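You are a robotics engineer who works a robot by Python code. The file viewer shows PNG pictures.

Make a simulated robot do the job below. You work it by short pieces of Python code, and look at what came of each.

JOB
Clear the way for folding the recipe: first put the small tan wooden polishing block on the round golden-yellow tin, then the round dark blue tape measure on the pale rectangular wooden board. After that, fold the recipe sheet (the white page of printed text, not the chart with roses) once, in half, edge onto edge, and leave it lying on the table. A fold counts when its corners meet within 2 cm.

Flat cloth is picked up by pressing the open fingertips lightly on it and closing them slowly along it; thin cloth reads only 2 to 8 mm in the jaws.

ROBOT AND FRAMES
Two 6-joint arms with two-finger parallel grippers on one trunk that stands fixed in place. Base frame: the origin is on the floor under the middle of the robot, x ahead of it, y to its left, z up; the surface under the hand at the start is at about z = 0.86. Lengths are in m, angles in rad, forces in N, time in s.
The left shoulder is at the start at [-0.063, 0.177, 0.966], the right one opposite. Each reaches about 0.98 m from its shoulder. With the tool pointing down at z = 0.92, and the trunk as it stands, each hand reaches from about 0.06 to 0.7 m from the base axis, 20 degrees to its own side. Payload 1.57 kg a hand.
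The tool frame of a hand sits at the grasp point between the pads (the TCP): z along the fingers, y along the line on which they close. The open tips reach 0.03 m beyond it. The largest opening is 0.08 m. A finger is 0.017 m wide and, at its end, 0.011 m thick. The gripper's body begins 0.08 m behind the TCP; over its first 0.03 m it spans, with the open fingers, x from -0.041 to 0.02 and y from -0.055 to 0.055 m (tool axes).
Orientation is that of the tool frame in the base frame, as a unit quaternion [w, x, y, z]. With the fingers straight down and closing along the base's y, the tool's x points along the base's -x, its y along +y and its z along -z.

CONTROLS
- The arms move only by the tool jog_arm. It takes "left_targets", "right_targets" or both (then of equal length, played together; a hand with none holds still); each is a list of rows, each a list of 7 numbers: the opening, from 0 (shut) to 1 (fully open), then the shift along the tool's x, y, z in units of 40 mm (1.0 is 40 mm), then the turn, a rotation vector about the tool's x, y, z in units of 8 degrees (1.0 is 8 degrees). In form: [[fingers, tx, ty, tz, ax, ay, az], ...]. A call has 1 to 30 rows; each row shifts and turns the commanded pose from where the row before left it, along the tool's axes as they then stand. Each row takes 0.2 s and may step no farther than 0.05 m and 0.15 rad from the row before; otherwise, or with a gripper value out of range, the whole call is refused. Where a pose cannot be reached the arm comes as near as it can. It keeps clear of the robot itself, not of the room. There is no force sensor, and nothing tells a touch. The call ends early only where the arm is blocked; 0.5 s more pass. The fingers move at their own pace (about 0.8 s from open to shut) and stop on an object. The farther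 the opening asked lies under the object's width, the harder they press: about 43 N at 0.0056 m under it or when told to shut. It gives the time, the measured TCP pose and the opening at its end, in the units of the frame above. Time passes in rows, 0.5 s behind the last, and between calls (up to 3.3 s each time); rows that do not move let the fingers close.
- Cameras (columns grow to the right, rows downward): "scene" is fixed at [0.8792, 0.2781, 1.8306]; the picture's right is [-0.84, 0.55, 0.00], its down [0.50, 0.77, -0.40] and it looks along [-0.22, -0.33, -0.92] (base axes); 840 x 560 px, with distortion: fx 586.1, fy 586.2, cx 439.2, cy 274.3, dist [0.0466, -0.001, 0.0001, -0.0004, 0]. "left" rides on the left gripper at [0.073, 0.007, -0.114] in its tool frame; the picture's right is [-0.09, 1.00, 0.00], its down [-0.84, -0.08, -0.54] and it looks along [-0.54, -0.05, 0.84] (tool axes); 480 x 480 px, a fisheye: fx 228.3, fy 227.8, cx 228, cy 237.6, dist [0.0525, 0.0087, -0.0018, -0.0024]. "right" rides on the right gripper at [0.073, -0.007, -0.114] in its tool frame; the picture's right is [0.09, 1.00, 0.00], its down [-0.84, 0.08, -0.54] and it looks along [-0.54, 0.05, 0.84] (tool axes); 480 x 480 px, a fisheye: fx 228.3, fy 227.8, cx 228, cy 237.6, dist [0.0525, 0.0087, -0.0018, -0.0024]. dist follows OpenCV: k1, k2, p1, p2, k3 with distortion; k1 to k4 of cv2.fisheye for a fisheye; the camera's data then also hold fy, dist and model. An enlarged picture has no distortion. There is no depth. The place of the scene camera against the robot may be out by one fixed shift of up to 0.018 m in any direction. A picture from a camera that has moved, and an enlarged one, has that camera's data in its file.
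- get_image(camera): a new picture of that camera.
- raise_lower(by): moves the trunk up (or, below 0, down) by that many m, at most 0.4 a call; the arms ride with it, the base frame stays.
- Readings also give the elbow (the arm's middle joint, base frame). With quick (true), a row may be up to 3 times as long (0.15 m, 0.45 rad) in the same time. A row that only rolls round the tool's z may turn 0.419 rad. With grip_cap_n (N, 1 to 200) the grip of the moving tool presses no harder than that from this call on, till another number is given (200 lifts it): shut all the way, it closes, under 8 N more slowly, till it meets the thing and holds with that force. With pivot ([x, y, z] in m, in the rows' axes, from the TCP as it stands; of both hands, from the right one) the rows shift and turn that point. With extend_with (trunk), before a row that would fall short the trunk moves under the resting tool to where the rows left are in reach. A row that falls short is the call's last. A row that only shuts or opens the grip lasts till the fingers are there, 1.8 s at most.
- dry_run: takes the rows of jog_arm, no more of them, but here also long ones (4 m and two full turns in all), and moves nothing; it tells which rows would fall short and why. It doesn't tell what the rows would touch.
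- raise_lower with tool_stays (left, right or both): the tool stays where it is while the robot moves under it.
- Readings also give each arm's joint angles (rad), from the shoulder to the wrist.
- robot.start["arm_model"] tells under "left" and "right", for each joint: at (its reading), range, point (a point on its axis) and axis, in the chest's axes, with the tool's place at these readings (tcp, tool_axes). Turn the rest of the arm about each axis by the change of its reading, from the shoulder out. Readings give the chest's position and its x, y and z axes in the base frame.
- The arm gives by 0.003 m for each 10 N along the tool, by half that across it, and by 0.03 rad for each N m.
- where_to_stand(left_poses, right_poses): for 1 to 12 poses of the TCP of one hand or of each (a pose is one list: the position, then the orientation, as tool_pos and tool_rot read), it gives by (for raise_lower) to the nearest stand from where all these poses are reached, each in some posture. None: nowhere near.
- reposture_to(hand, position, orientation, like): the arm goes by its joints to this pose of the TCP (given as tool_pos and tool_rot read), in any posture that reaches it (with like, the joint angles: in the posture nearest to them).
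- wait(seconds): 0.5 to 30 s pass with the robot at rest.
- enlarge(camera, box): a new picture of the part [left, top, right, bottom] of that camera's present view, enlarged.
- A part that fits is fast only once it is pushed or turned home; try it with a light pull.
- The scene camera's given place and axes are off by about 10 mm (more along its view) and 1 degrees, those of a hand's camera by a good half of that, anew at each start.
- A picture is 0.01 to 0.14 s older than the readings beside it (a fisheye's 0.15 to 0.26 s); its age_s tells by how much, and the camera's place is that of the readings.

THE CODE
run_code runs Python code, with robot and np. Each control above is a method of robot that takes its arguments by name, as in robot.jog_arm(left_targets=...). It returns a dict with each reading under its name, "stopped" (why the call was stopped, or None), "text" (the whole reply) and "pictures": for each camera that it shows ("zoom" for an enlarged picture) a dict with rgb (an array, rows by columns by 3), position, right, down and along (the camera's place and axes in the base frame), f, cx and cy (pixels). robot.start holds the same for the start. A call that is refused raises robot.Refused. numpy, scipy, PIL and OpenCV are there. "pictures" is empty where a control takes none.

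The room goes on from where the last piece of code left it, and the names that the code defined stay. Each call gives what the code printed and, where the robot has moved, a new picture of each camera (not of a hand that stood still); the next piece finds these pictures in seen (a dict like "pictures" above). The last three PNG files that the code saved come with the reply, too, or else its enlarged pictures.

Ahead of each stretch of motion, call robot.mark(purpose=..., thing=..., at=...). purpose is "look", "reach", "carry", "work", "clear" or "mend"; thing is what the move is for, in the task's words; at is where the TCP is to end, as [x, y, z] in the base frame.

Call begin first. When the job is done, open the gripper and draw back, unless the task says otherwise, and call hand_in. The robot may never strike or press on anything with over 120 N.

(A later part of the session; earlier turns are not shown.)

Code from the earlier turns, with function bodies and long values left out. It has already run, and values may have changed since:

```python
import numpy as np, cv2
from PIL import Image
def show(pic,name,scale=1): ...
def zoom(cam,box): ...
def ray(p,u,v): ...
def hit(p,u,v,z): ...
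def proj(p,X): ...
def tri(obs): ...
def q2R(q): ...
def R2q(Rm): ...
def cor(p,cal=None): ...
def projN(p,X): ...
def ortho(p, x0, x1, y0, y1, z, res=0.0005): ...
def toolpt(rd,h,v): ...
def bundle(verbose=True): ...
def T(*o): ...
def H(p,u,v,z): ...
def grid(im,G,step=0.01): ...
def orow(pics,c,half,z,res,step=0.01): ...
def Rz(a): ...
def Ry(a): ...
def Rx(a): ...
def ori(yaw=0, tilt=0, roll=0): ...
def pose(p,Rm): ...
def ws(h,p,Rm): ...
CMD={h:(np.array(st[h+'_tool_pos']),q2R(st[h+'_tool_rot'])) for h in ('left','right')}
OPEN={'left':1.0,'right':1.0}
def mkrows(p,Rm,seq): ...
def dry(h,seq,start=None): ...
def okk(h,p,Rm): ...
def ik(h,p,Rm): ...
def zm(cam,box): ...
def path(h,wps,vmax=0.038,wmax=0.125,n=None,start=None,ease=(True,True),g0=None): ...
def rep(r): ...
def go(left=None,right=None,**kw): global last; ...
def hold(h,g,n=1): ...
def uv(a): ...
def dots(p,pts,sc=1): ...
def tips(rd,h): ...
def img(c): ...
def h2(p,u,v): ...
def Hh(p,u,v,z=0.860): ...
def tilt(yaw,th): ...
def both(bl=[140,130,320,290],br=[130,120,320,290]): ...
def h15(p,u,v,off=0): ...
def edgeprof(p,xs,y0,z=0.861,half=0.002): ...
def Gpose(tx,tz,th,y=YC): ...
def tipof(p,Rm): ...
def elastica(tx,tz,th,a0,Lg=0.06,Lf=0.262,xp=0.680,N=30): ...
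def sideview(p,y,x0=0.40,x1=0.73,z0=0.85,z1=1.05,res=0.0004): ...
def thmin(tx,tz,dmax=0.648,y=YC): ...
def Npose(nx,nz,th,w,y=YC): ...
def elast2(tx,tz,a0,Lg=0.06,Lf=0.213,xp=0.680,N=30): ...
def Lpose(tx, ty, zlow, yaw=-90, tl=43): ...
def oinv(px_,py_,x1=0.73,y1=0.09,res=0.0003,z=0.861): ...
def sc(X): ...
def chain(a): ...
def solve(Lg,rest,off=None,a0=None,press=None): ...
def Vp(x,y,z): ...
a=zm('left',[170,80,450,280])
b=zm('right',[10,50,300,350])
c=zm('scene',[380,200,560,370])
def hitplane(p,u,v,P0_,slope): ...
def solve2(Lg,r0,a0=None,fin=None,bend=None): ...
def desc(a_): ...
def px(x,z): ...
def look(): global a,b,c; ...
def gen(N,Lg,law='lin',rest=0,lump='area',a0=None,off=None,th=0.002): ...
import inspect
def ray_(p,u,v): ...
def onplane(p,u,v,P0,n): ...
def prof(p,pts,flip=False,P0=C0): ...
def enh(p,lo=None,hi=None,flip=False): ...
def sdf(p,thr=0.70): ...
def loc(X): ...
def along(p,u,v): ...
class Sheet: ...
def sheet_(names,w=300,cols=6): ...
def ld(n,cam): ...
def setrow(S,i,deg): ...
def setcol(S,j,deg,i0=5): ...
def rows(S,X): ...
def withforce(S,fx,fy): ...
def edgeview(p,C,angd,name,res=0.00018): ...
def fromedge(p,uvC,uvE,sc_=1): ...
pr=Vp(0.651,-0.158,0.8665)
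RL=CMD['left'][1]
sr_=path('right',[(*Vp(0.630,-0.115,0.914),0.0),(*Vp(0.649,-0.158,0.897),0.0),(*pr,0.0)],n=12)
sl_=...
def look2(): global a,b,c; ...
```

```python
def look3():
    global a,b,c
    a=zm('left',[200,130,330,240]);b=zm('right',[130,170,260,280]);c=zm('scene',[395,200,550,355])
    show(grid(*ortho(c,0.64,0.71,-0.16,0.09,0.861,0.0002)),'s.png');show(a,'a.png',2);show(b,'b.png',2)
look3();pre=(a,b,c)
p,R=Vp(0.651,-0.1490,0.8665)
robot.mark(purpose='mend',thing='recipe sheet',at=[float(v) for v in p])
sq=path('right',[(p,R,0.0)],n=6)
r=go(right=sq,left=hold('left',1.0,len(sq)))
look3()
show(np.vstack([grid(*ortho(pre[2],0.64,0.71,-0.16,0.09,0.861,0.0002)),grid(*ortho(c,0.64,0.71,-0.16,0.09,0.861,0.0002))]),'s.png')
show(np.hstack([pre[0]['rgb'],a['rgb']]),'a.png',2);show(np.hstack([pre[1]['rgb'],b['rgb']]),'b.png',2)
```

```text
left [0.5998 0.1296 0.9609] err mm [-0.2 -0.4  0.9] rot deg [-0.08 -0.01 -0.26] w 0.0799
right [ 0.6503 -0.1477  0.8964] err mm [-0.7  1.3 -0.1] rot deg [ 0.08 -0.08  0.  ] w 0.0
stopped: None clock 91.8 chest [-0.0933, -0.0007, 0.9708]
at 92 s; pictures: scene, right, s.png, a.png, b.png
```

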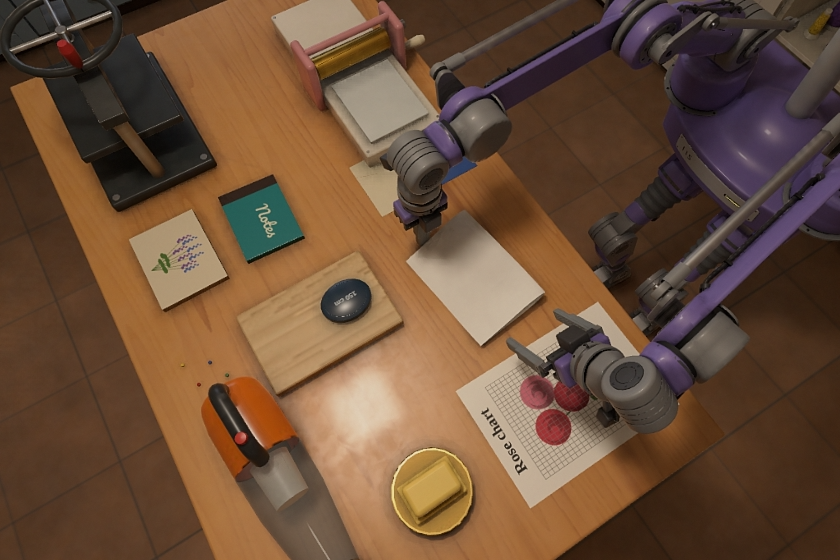

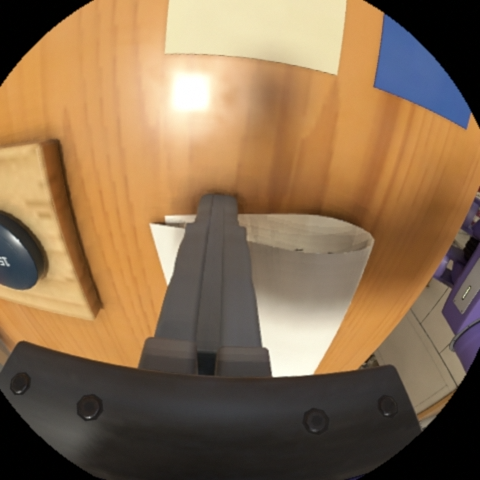

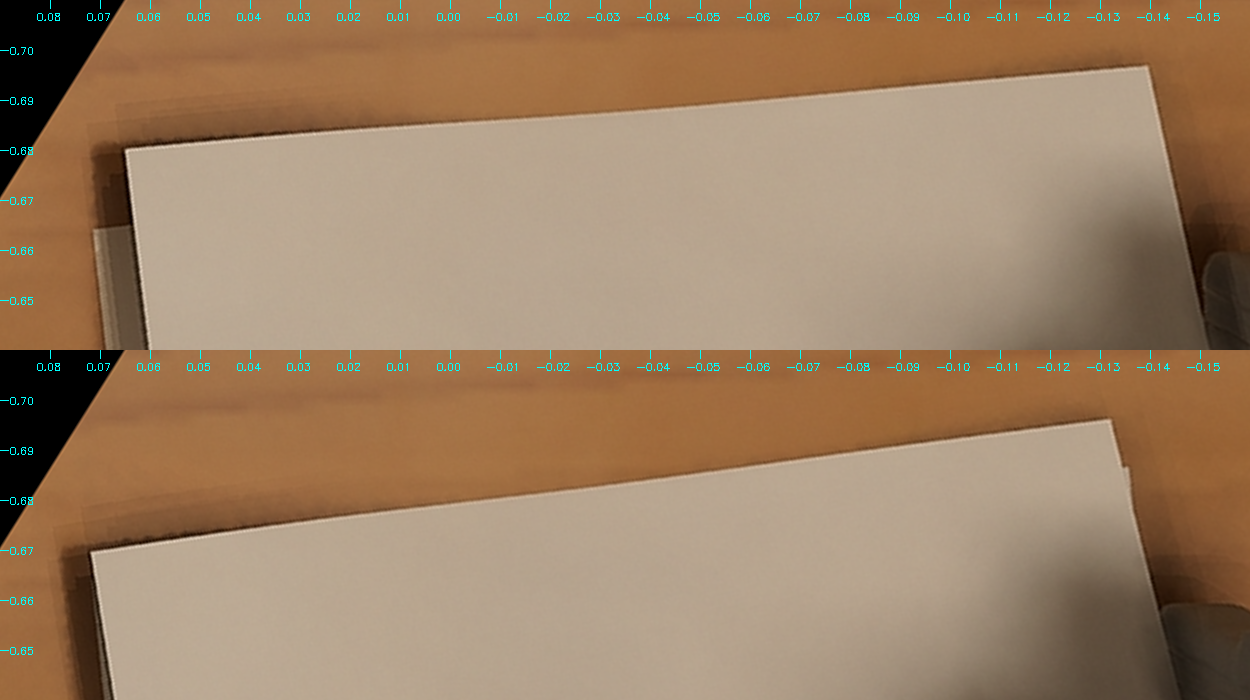

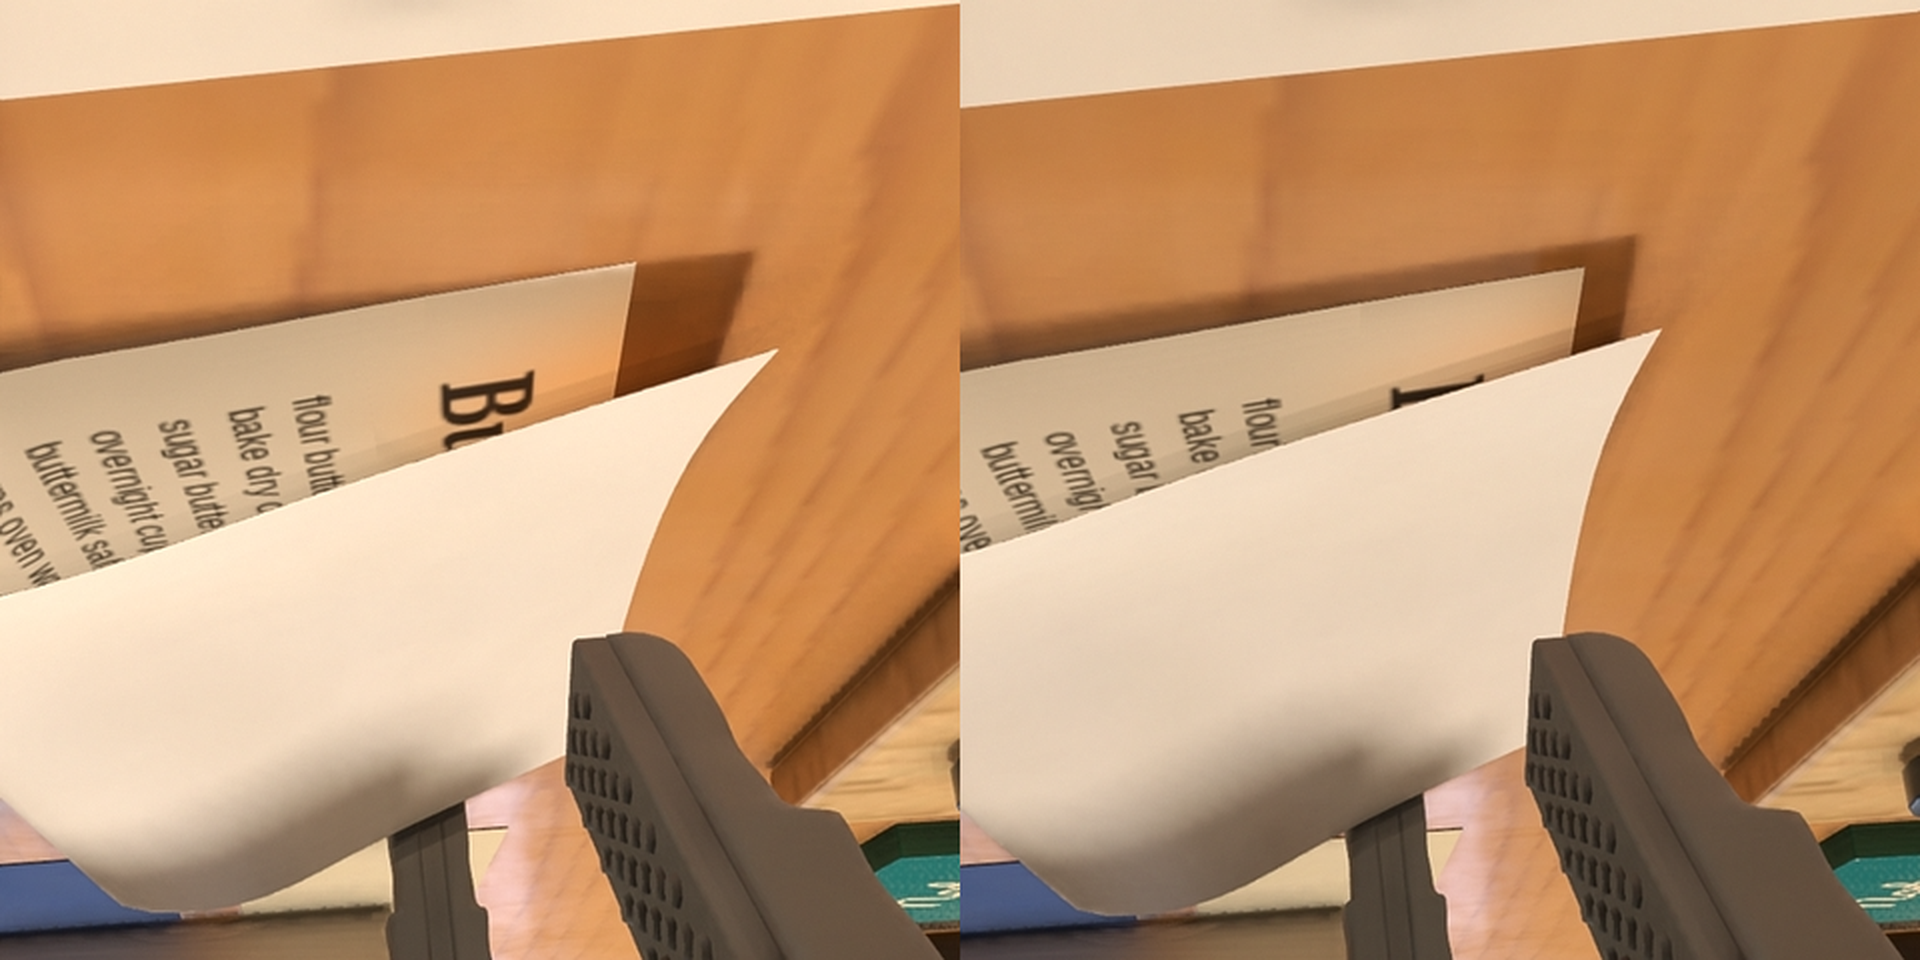

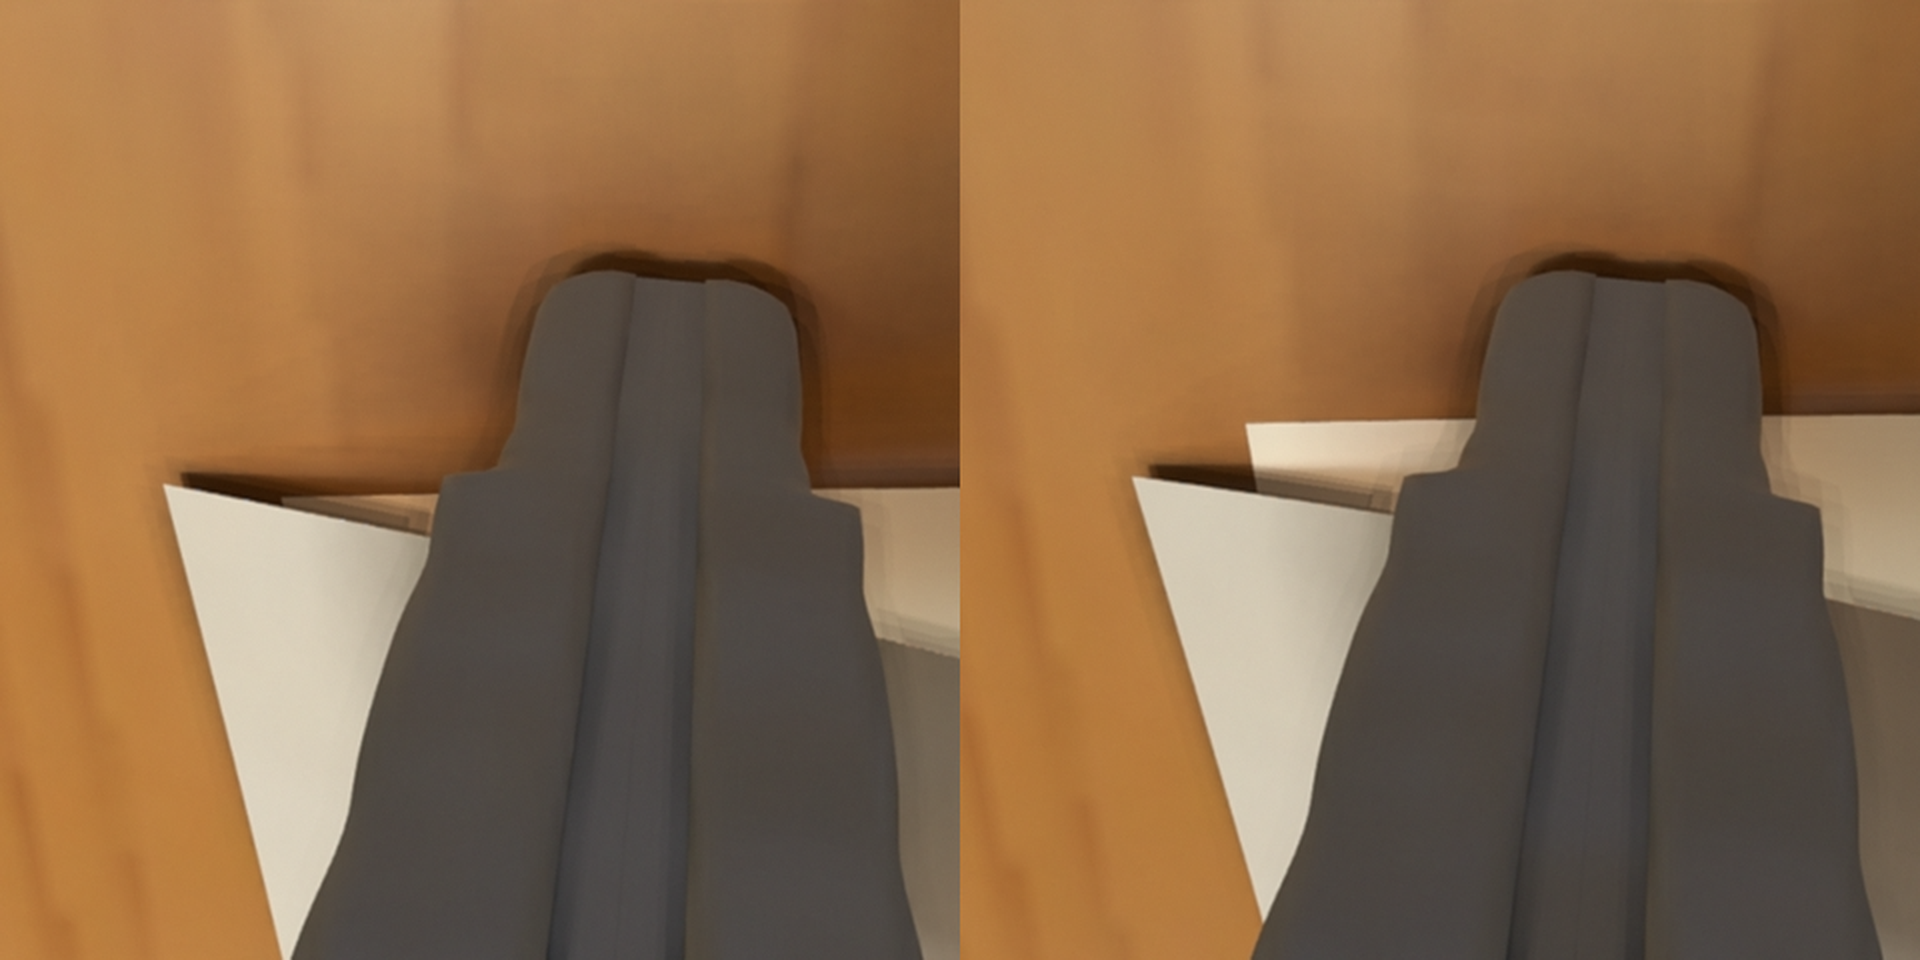

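```python
held=(a,b,c)
p,R=Vp(0.650,-0.163,0.869)
robot.mark(purpose='clear',thing='recipe sheet',at=[float(v) for v in p])
sq=path('right',[(*Vp(0.6505,-0.156,0.8668),0.0),(p,R,0.0)],n=9)
r=go(right=sq,left=hold('left',1.0,len(sq)))
look3()
show(np.vstack([grid(*ortho(q,0.64,0.71,-0.16,0.09,0.861,0.0002)) for q in (pre[2],held[2],c)]),'s.png')
show(a,'a.png',2);show(b,'b.png',2)
```

```text
left [0.5998 0.1297 0.9609] err mm [-0.2 -0.3  0.9] rot deg [-0.08 -0.01 -0.26] w 0.0799
right [ 0.6506 -0.1621  0.8981] err mm [ 0.6  0.9 -0.9] rot deg [ 0.08 -0.08  0.  ] w 0.0
stopped: None clock 93.8 chest [-0.0933, -0.0007, 0.9708]
at 94 s; pictures: scene, right, s.png, a.png, b.png
```

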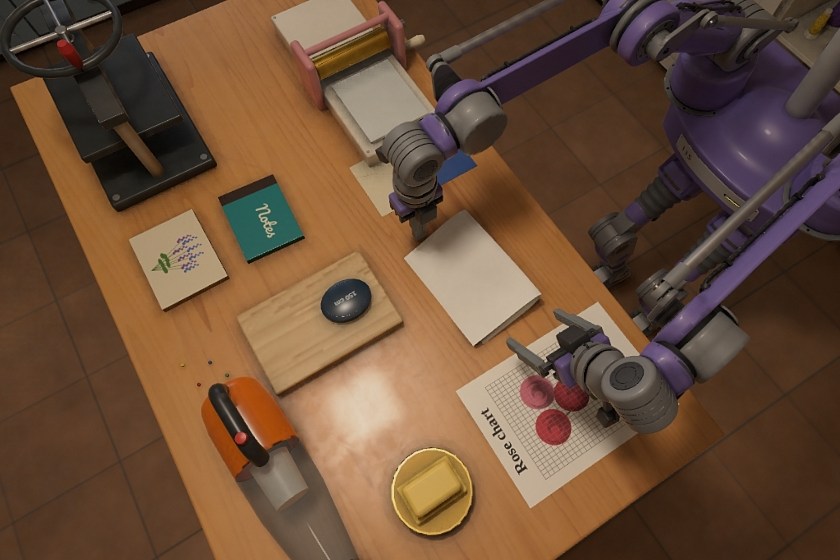

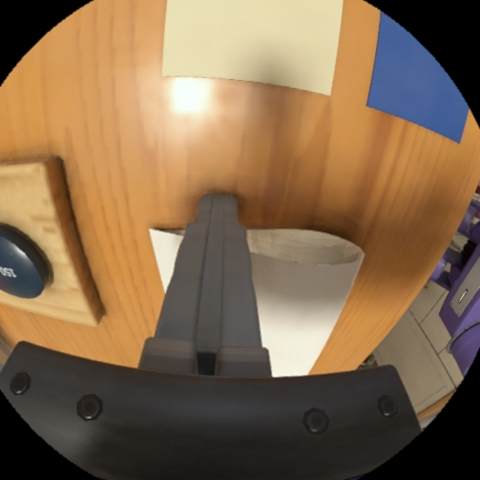

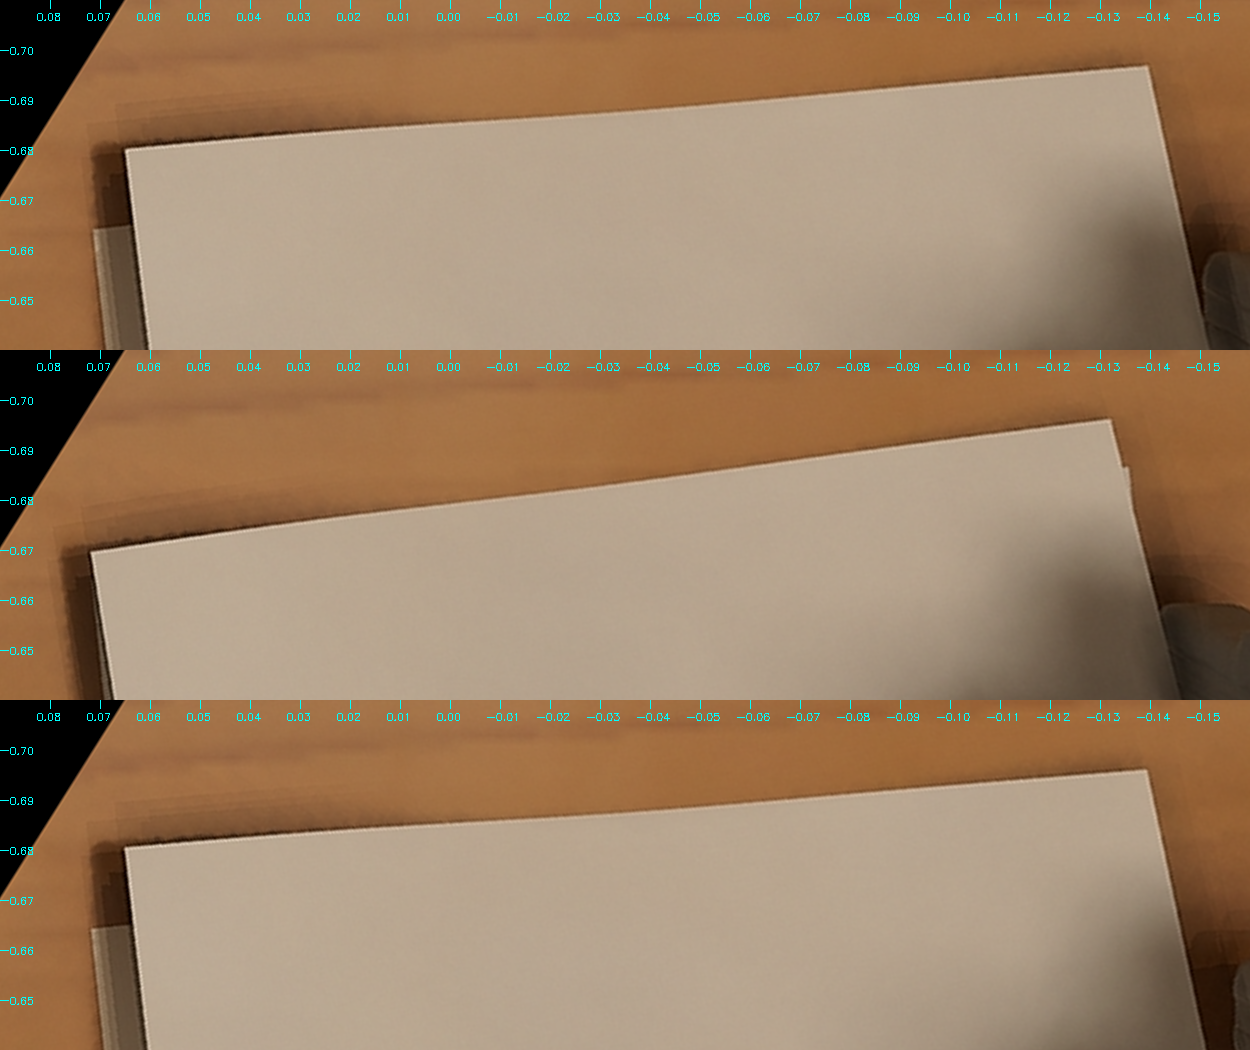

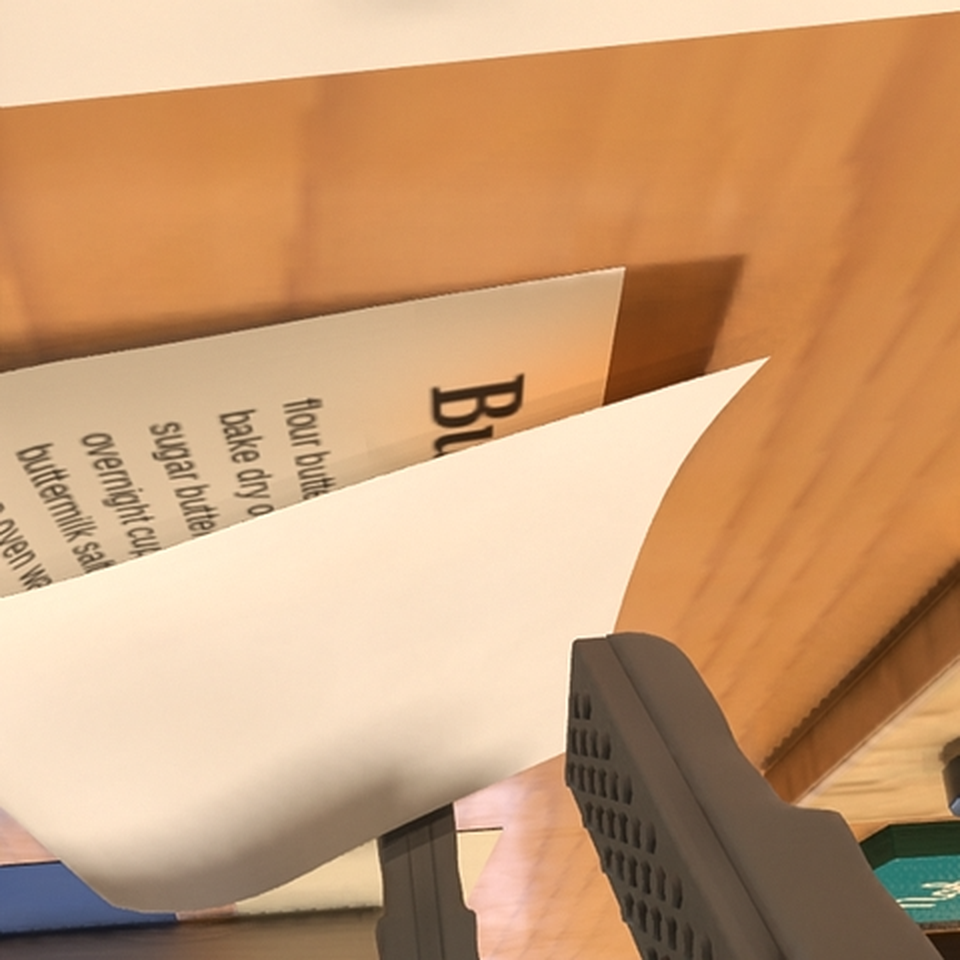

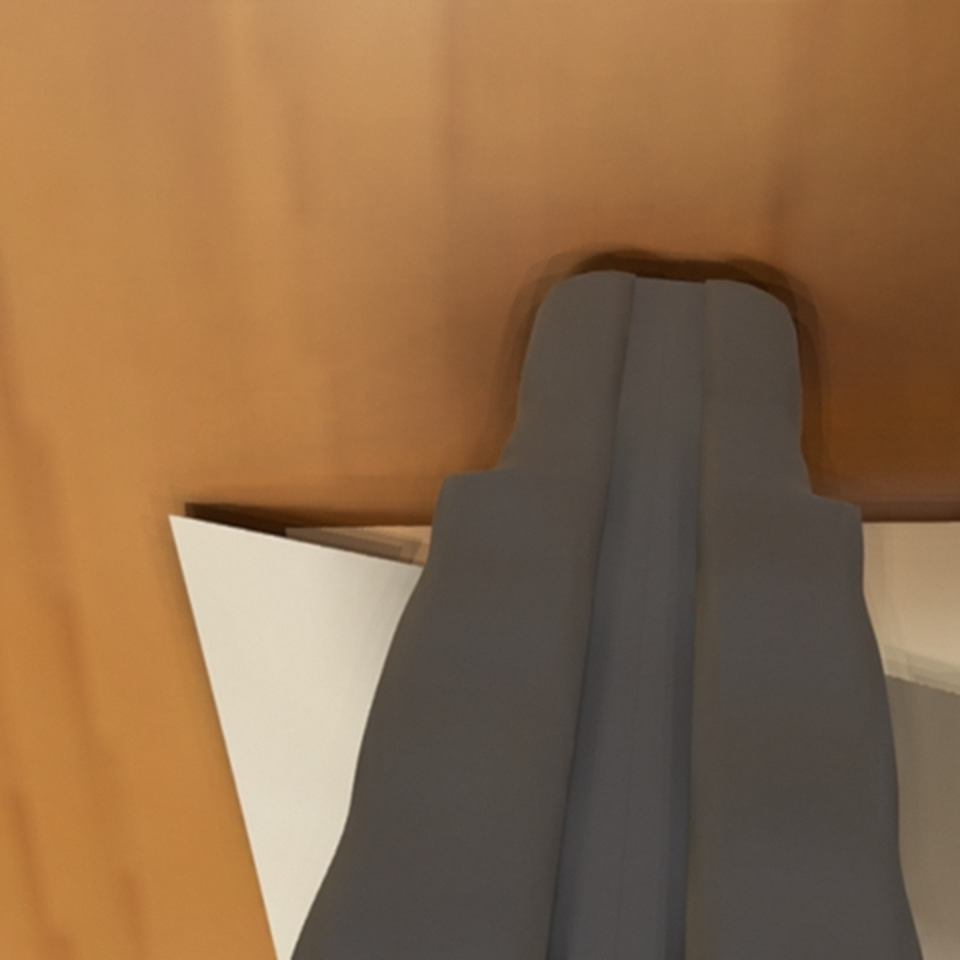

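```python
w0=[zm('left',[160,140,320,250]),zm('right',[240,190,380,300]),zm('scene',[395,200,550,355])]
r=robot.wait(seconds=12);print(r['clock'],r['left_tool_pos'],r['right_tool_pos'])
w1=[zm('left',[160,140,320,250]),zm('right',[240,190,380,300]),zm('scene',[395,200,550,355])]
def ov(p,q):
    g=lambda z:cv2.cvtColor(np.asarray(z['rgb']).astype(np.uint8),cv2.COLOR_RGB2GRAY)
    return np.dstack([g(p),g(q),g(q)])
show(ov(w0[0],w1[0]),'a.png',2);show(ov(w0[1],w1[1]),'b.png',2);show(ov(w0[2],w1[2]),'c.png',2)
```

```text
105.8 [0.5998, 0.1296, 0.9609] [0.6506, -0.162, 0.898]
at 106 s; pictures: scene, a.png, b.png, c.png
```

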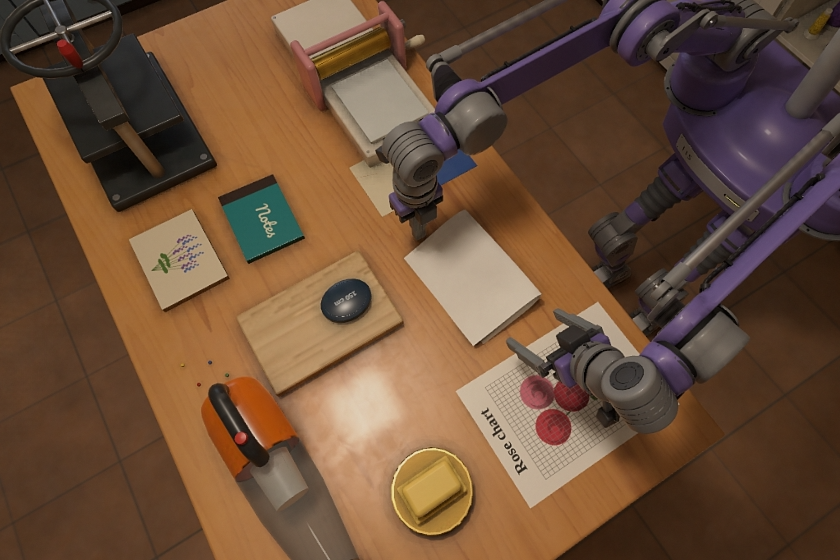

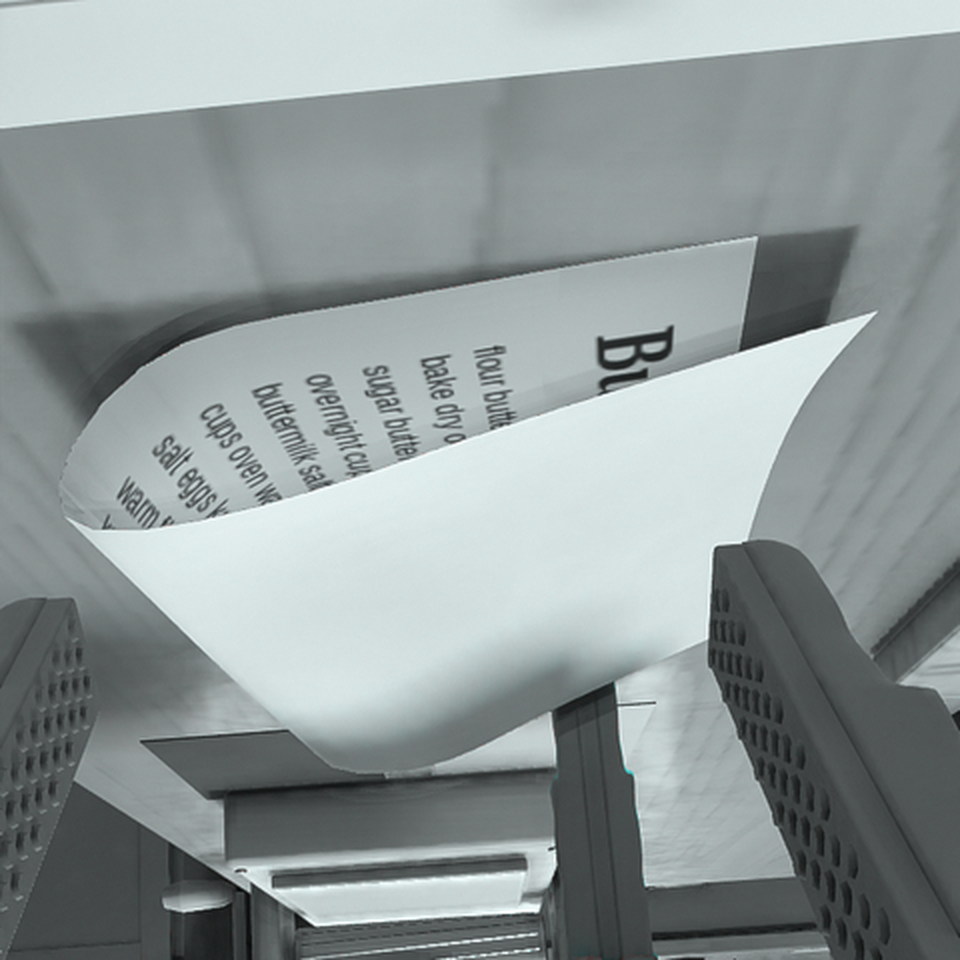

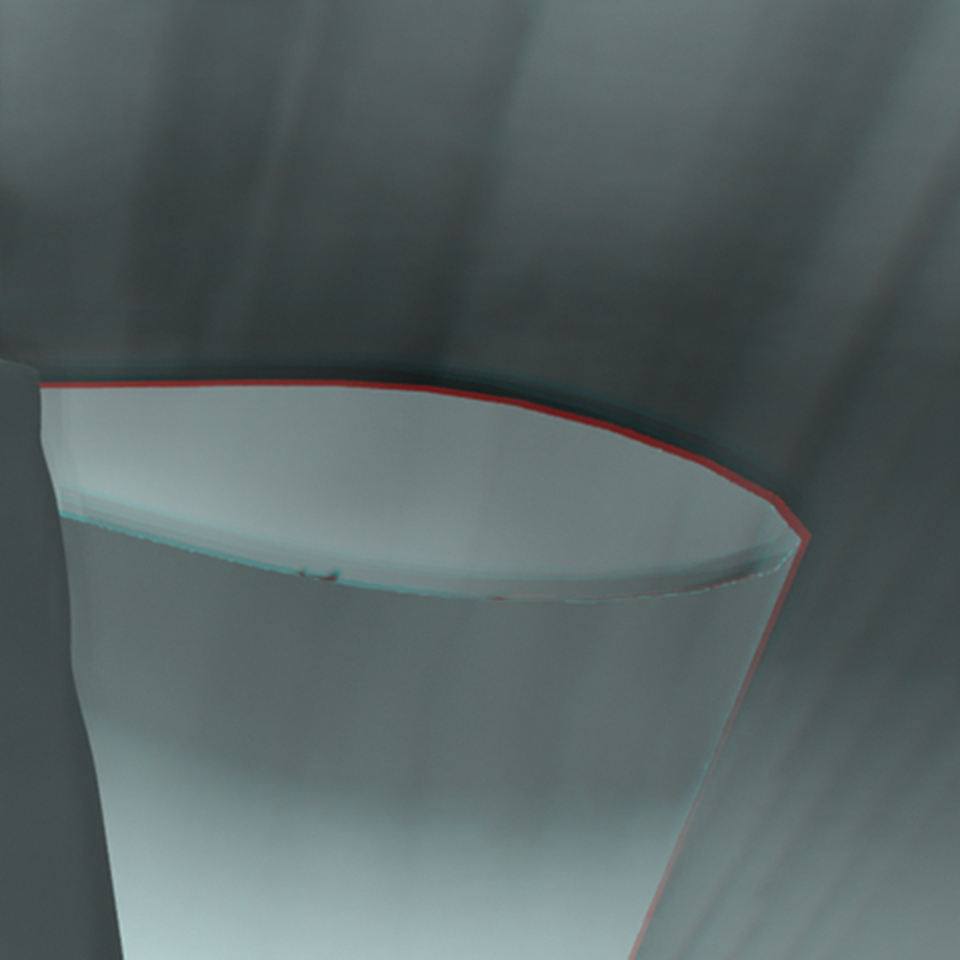

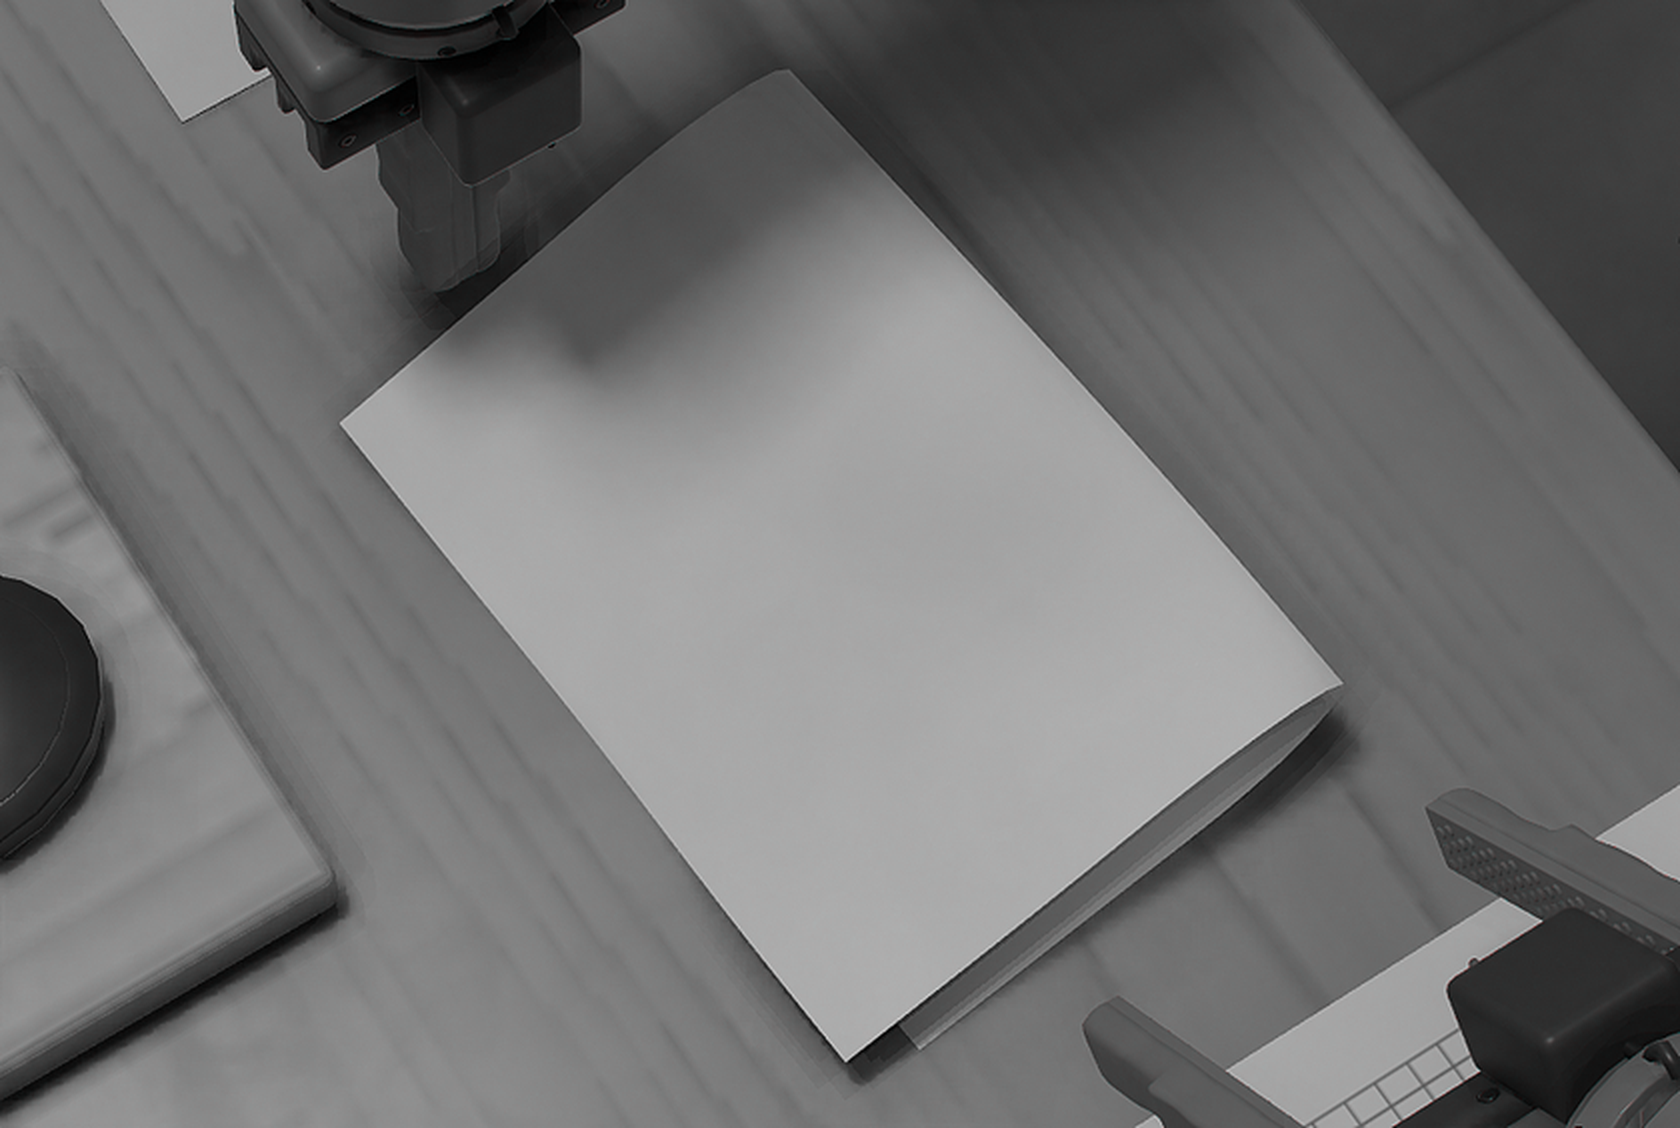

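```python
show(sheet_(['249_zoom.png','250_zoom.png','247_zoom.png','254_zoom.png','255_zoom.png','256_zoom.png'],600,3),'a.png')
show(sheet_(['263_zoom.png','264_zoom.png','265_zoom.png','270_zoom.png','277_zoom.png','280_zoom.png'],600,3),'b.png')
show(Image.open('pics/252_left.png').convert('RGB').__array__(),'c.png',2)
```

```text
Traceback (most recent call last):
  File "code108", line 3, in <module>
    show(Image.open('pics/252_left.png').convert('RGB').__array__(),'c.png',2)
         ^^^^^^^^^^^^^^^^^^^^^^^^^^^^^^^^^^^^^^^^^^^^^^^^^^^^^^^^
AttributeError: 'Image' object has no attribute '__array__'
at 106 s; pictures: a.png, b.png
```

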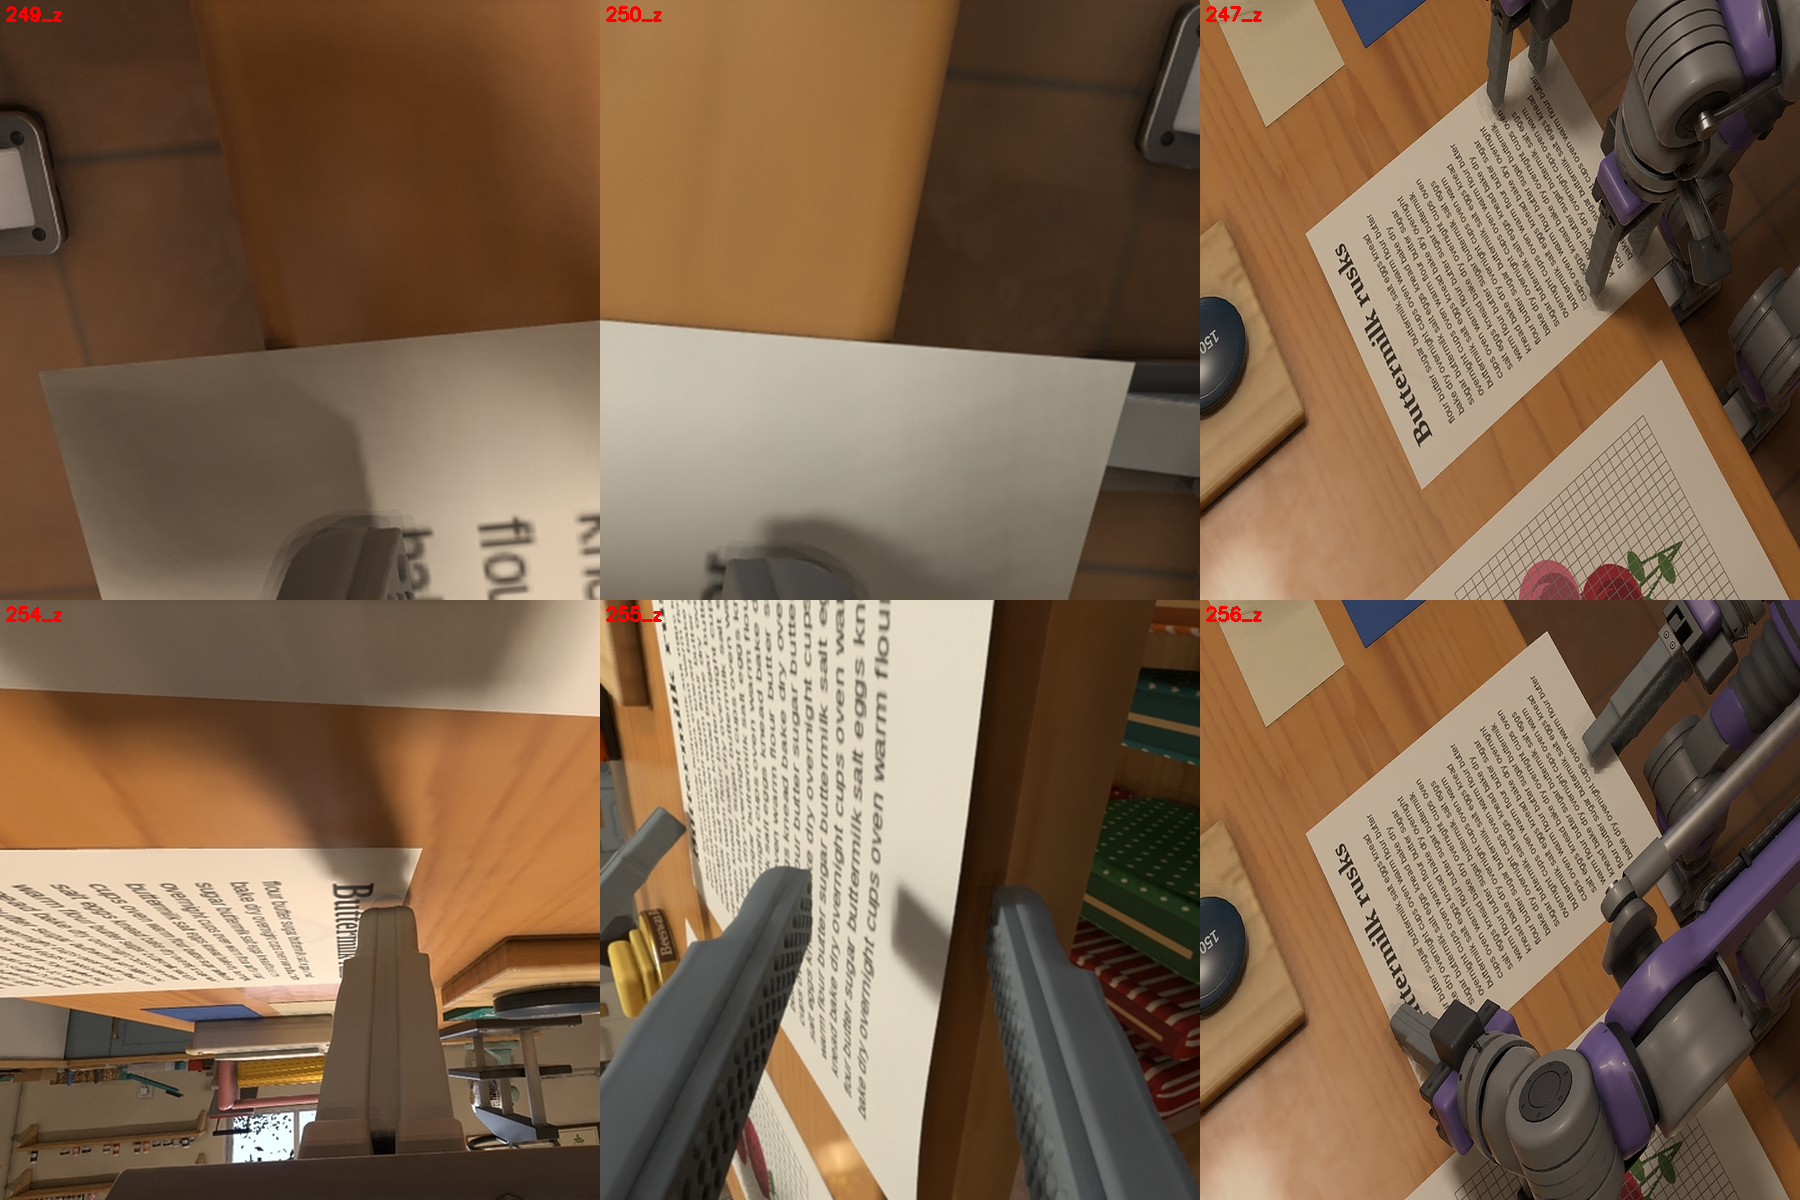

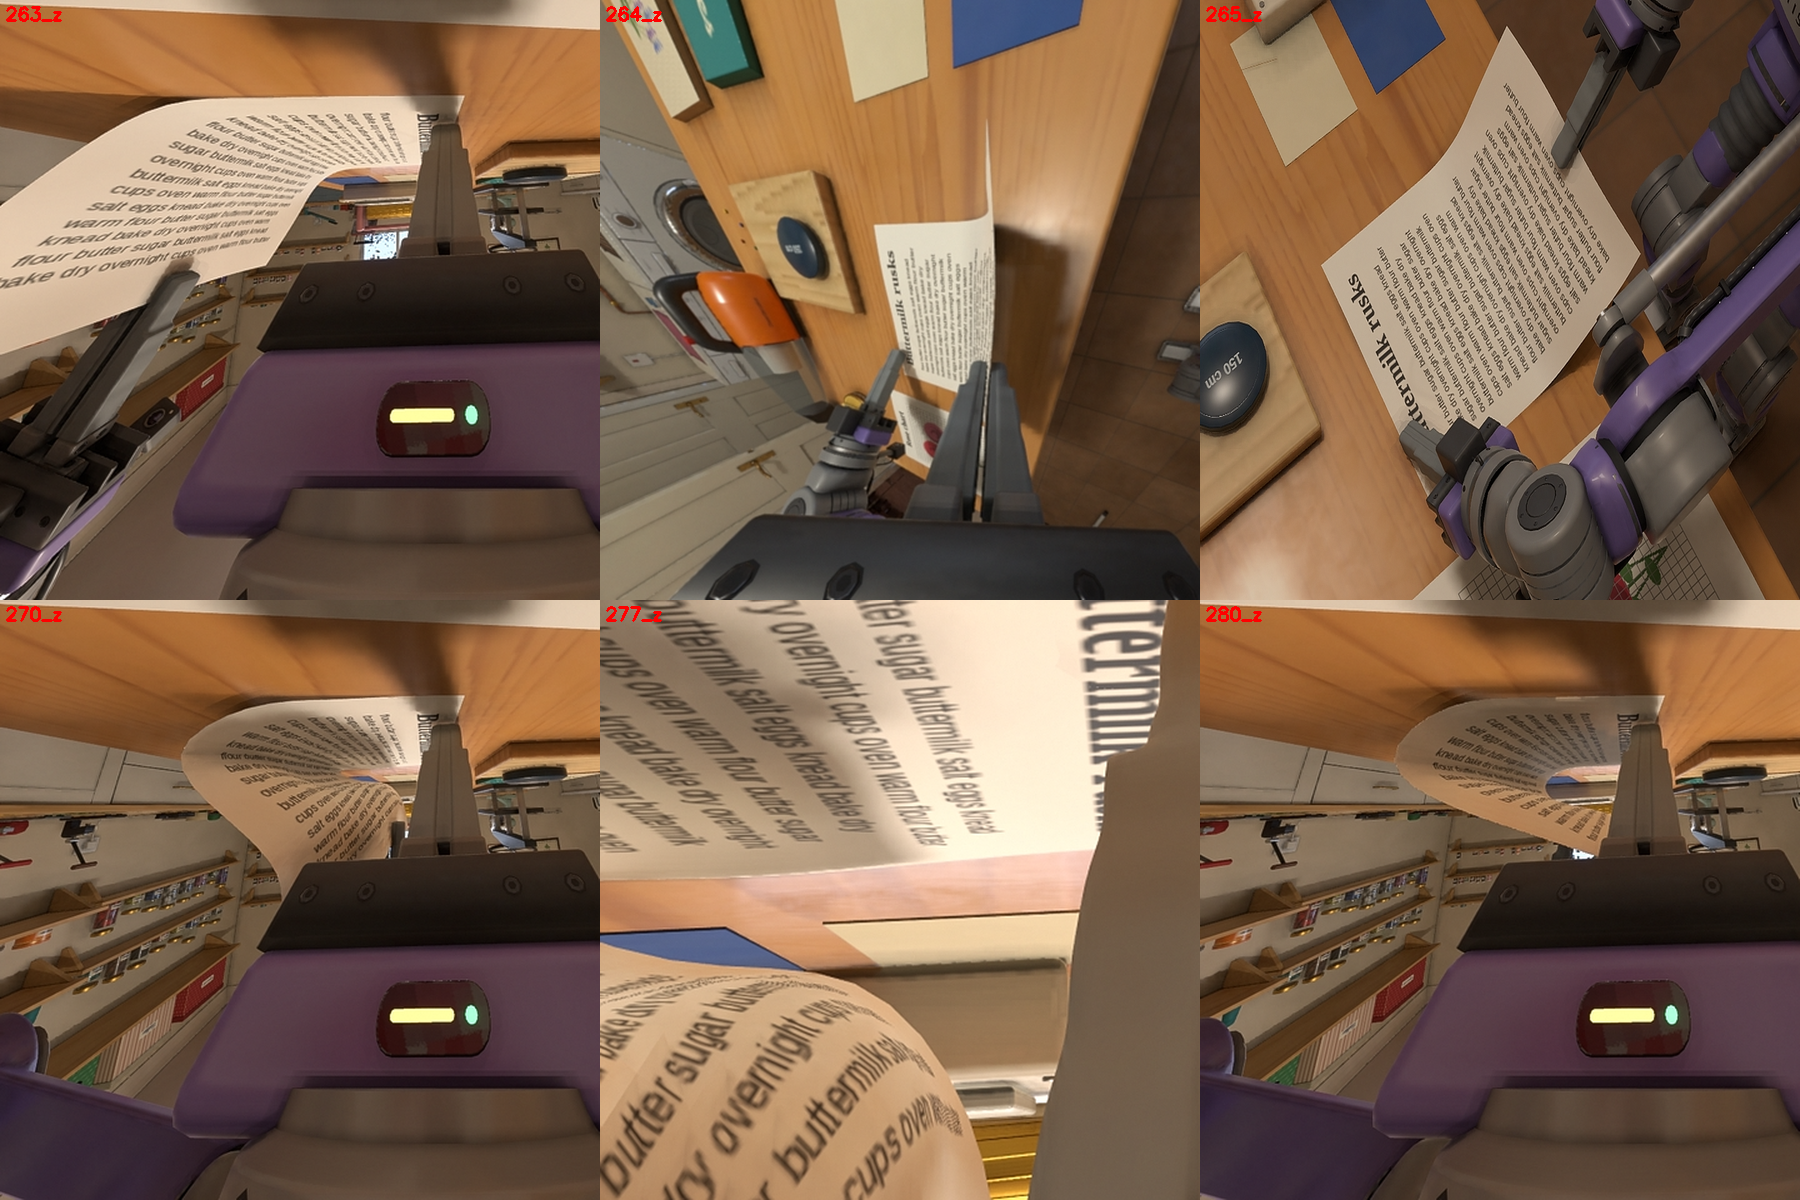

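```python
def base(diag='x'):
    S=Sheet(c=65,ks=1000,diag=diag);setrow(S,4,70);setrow(S,3,35);setcol(S,1,-35);return S
for p5,p6,p3 in [(0,0,35),(10,0,35),(20,0,35),(35,0,35),(15,-15,35),(25,-25,35),(35,-35,35),(20,15,35),(0,0,20)]:
    S_=base();setrow(S_,5,p5);setrow(S_,6,p6);setrow(S_,3,p3);X,E=S_.solve(S_.init([0,0,50,112,30,3,0]),2000);print(p5,p6,p3,rows(S_,X),end='');S_.rep(X)
print('roll back')
for fx in [-2,-3,-4,-5]:
    S_=base();withforce(S_,fx,0);X,E=S_.solve(S_.init([0,0,30,112,40,20,5]),2000);print(fx,rows(S_,X),end='');S_.rep(X)
```

```text
0 0 35 [ -0.   0.  60. 112.  17.   2.  -3.] B-C [16.3 -1.2  9.3] A-D [14.2  0.2  0.9] front z [9. 1. 3. 2. 1. 1. 1.] H [36. 36. 35. 37. 35. 36. 33.]
10 0 35 [ -0.  -0.  56. 110.  25.   2.  -3.] B-C [12.4 -0.9  9.2] A-D [10.7  0.6  0.9] front z [9. 0. 3. 2. 1. 1. 1.] H [39. 39. 38. 39. 37. 38. 36.]
20 0 35 [ -0.  -0.  52. 107.  34.   1.  -3.] B-C [ 8.1 -0.7  9.2] A-D [6.6 0.8 0.9] front z [9. 0. 3. 2. 1. 1. 1.] H [42. 42. 41. 41. 40. 41. 39.]
35 0 35 [ -0.  -0.  46. 104.  48.   0.  -4.] B-C [ 0.7 -0.4  9.1] A-D [-0.5  1.1  0.9] front z [9. 0. 2. 1. 1. 1. 1.] H [45. 45. 44. 45. 44. 44. 42.]
15 -15 35 [ -0.  -0.  58. 110.  31. -11.  -2.] B-C [13.6 -1.1  9.2] A-D [11.7  0.4  0.9] front z [9. 1. 3. 2. 1. 1. 1.] H [38. 38. 37. 38. 36. 37. 35.]
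25 -25 35 [ -0.  -0.  57. 110.  40. -20.  -2.] B-C [11.3 -1.1  8.9] A-D [9.1 0.2 0.9] front z [9. 1. 3. 2. 1. 1. 1.] H [39. 39. 38. 39. 37. 38. 36.]
35 -35 35 [ -0.  -0.  56. 109.  50. -30.  -2.] B-C [ 8.2 -1.2  8.4] A-D [5.9 0.  0.9] front z [8. 1. 3. 2. 1. 1. 1.] H [40. 39. 39. 39. 38. 38. 37.]
20 15 35 [ -0.  -0.  49. 105.  34.  14.  -4.] B-C [ 3.4 -0.5  8.8] A-D [1.8 0.9 0.9] front z [9. 0. 2. 1. 1. 1. 1.] H [44. 44. 43. 43. 42. 43. 41.]
0 0 20 [ -0.  -0.  43. 119.  22.   5.  -1.] B-C [ 5.9 -0.8  9.2] A-D [4.5 0.7 0.9] front z [9. 1. 3. 2. 1. 1. 1.] H [36. 36. 35. 36. 34. 35. 32.]
roll back
-2 [ -0.  -1.  37. 110.  31.  15.   4.] B-C [-4.9  0.1  7.2] A-D [-6.7  0.7  0.9] front z [7. 0. 2. 1. 1. 1. 1.] H [41. 42. 40. 42. 40. 41. 39.]
-3 [ 0. -1. 23. 96. 43. 38. 24.] B-C [-42.8   0.2   1.6] A-D [-42.8   0.3   0.8] front z [1. 0. 2. 1. 1. 1. 1.] H [55. 50. 54. 52. 54. 53. 55.]
-4 [ 2. -3. 14. 83. 51. 62. 41.] B-C [-82.4  -1.3   0.7] A-D [-86.7  -0.4   0.7] front z [1. 1. 1. 1. 1. 1. 1.] H [63. 58. 61. 60. 62. 61. 64.]
-5 [  1.  20.  89. 170.  46.  15.   0.] B-C [-212.9   -0.4    0.9] A-D [-212.6    0.8    1. ] front z [1. 7. 1. 1. 1. 1. 1.] H [50. 50. 50. 49. 50. 49. 50.]
at 106 s; pictures: none, as the robot has not moved
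```

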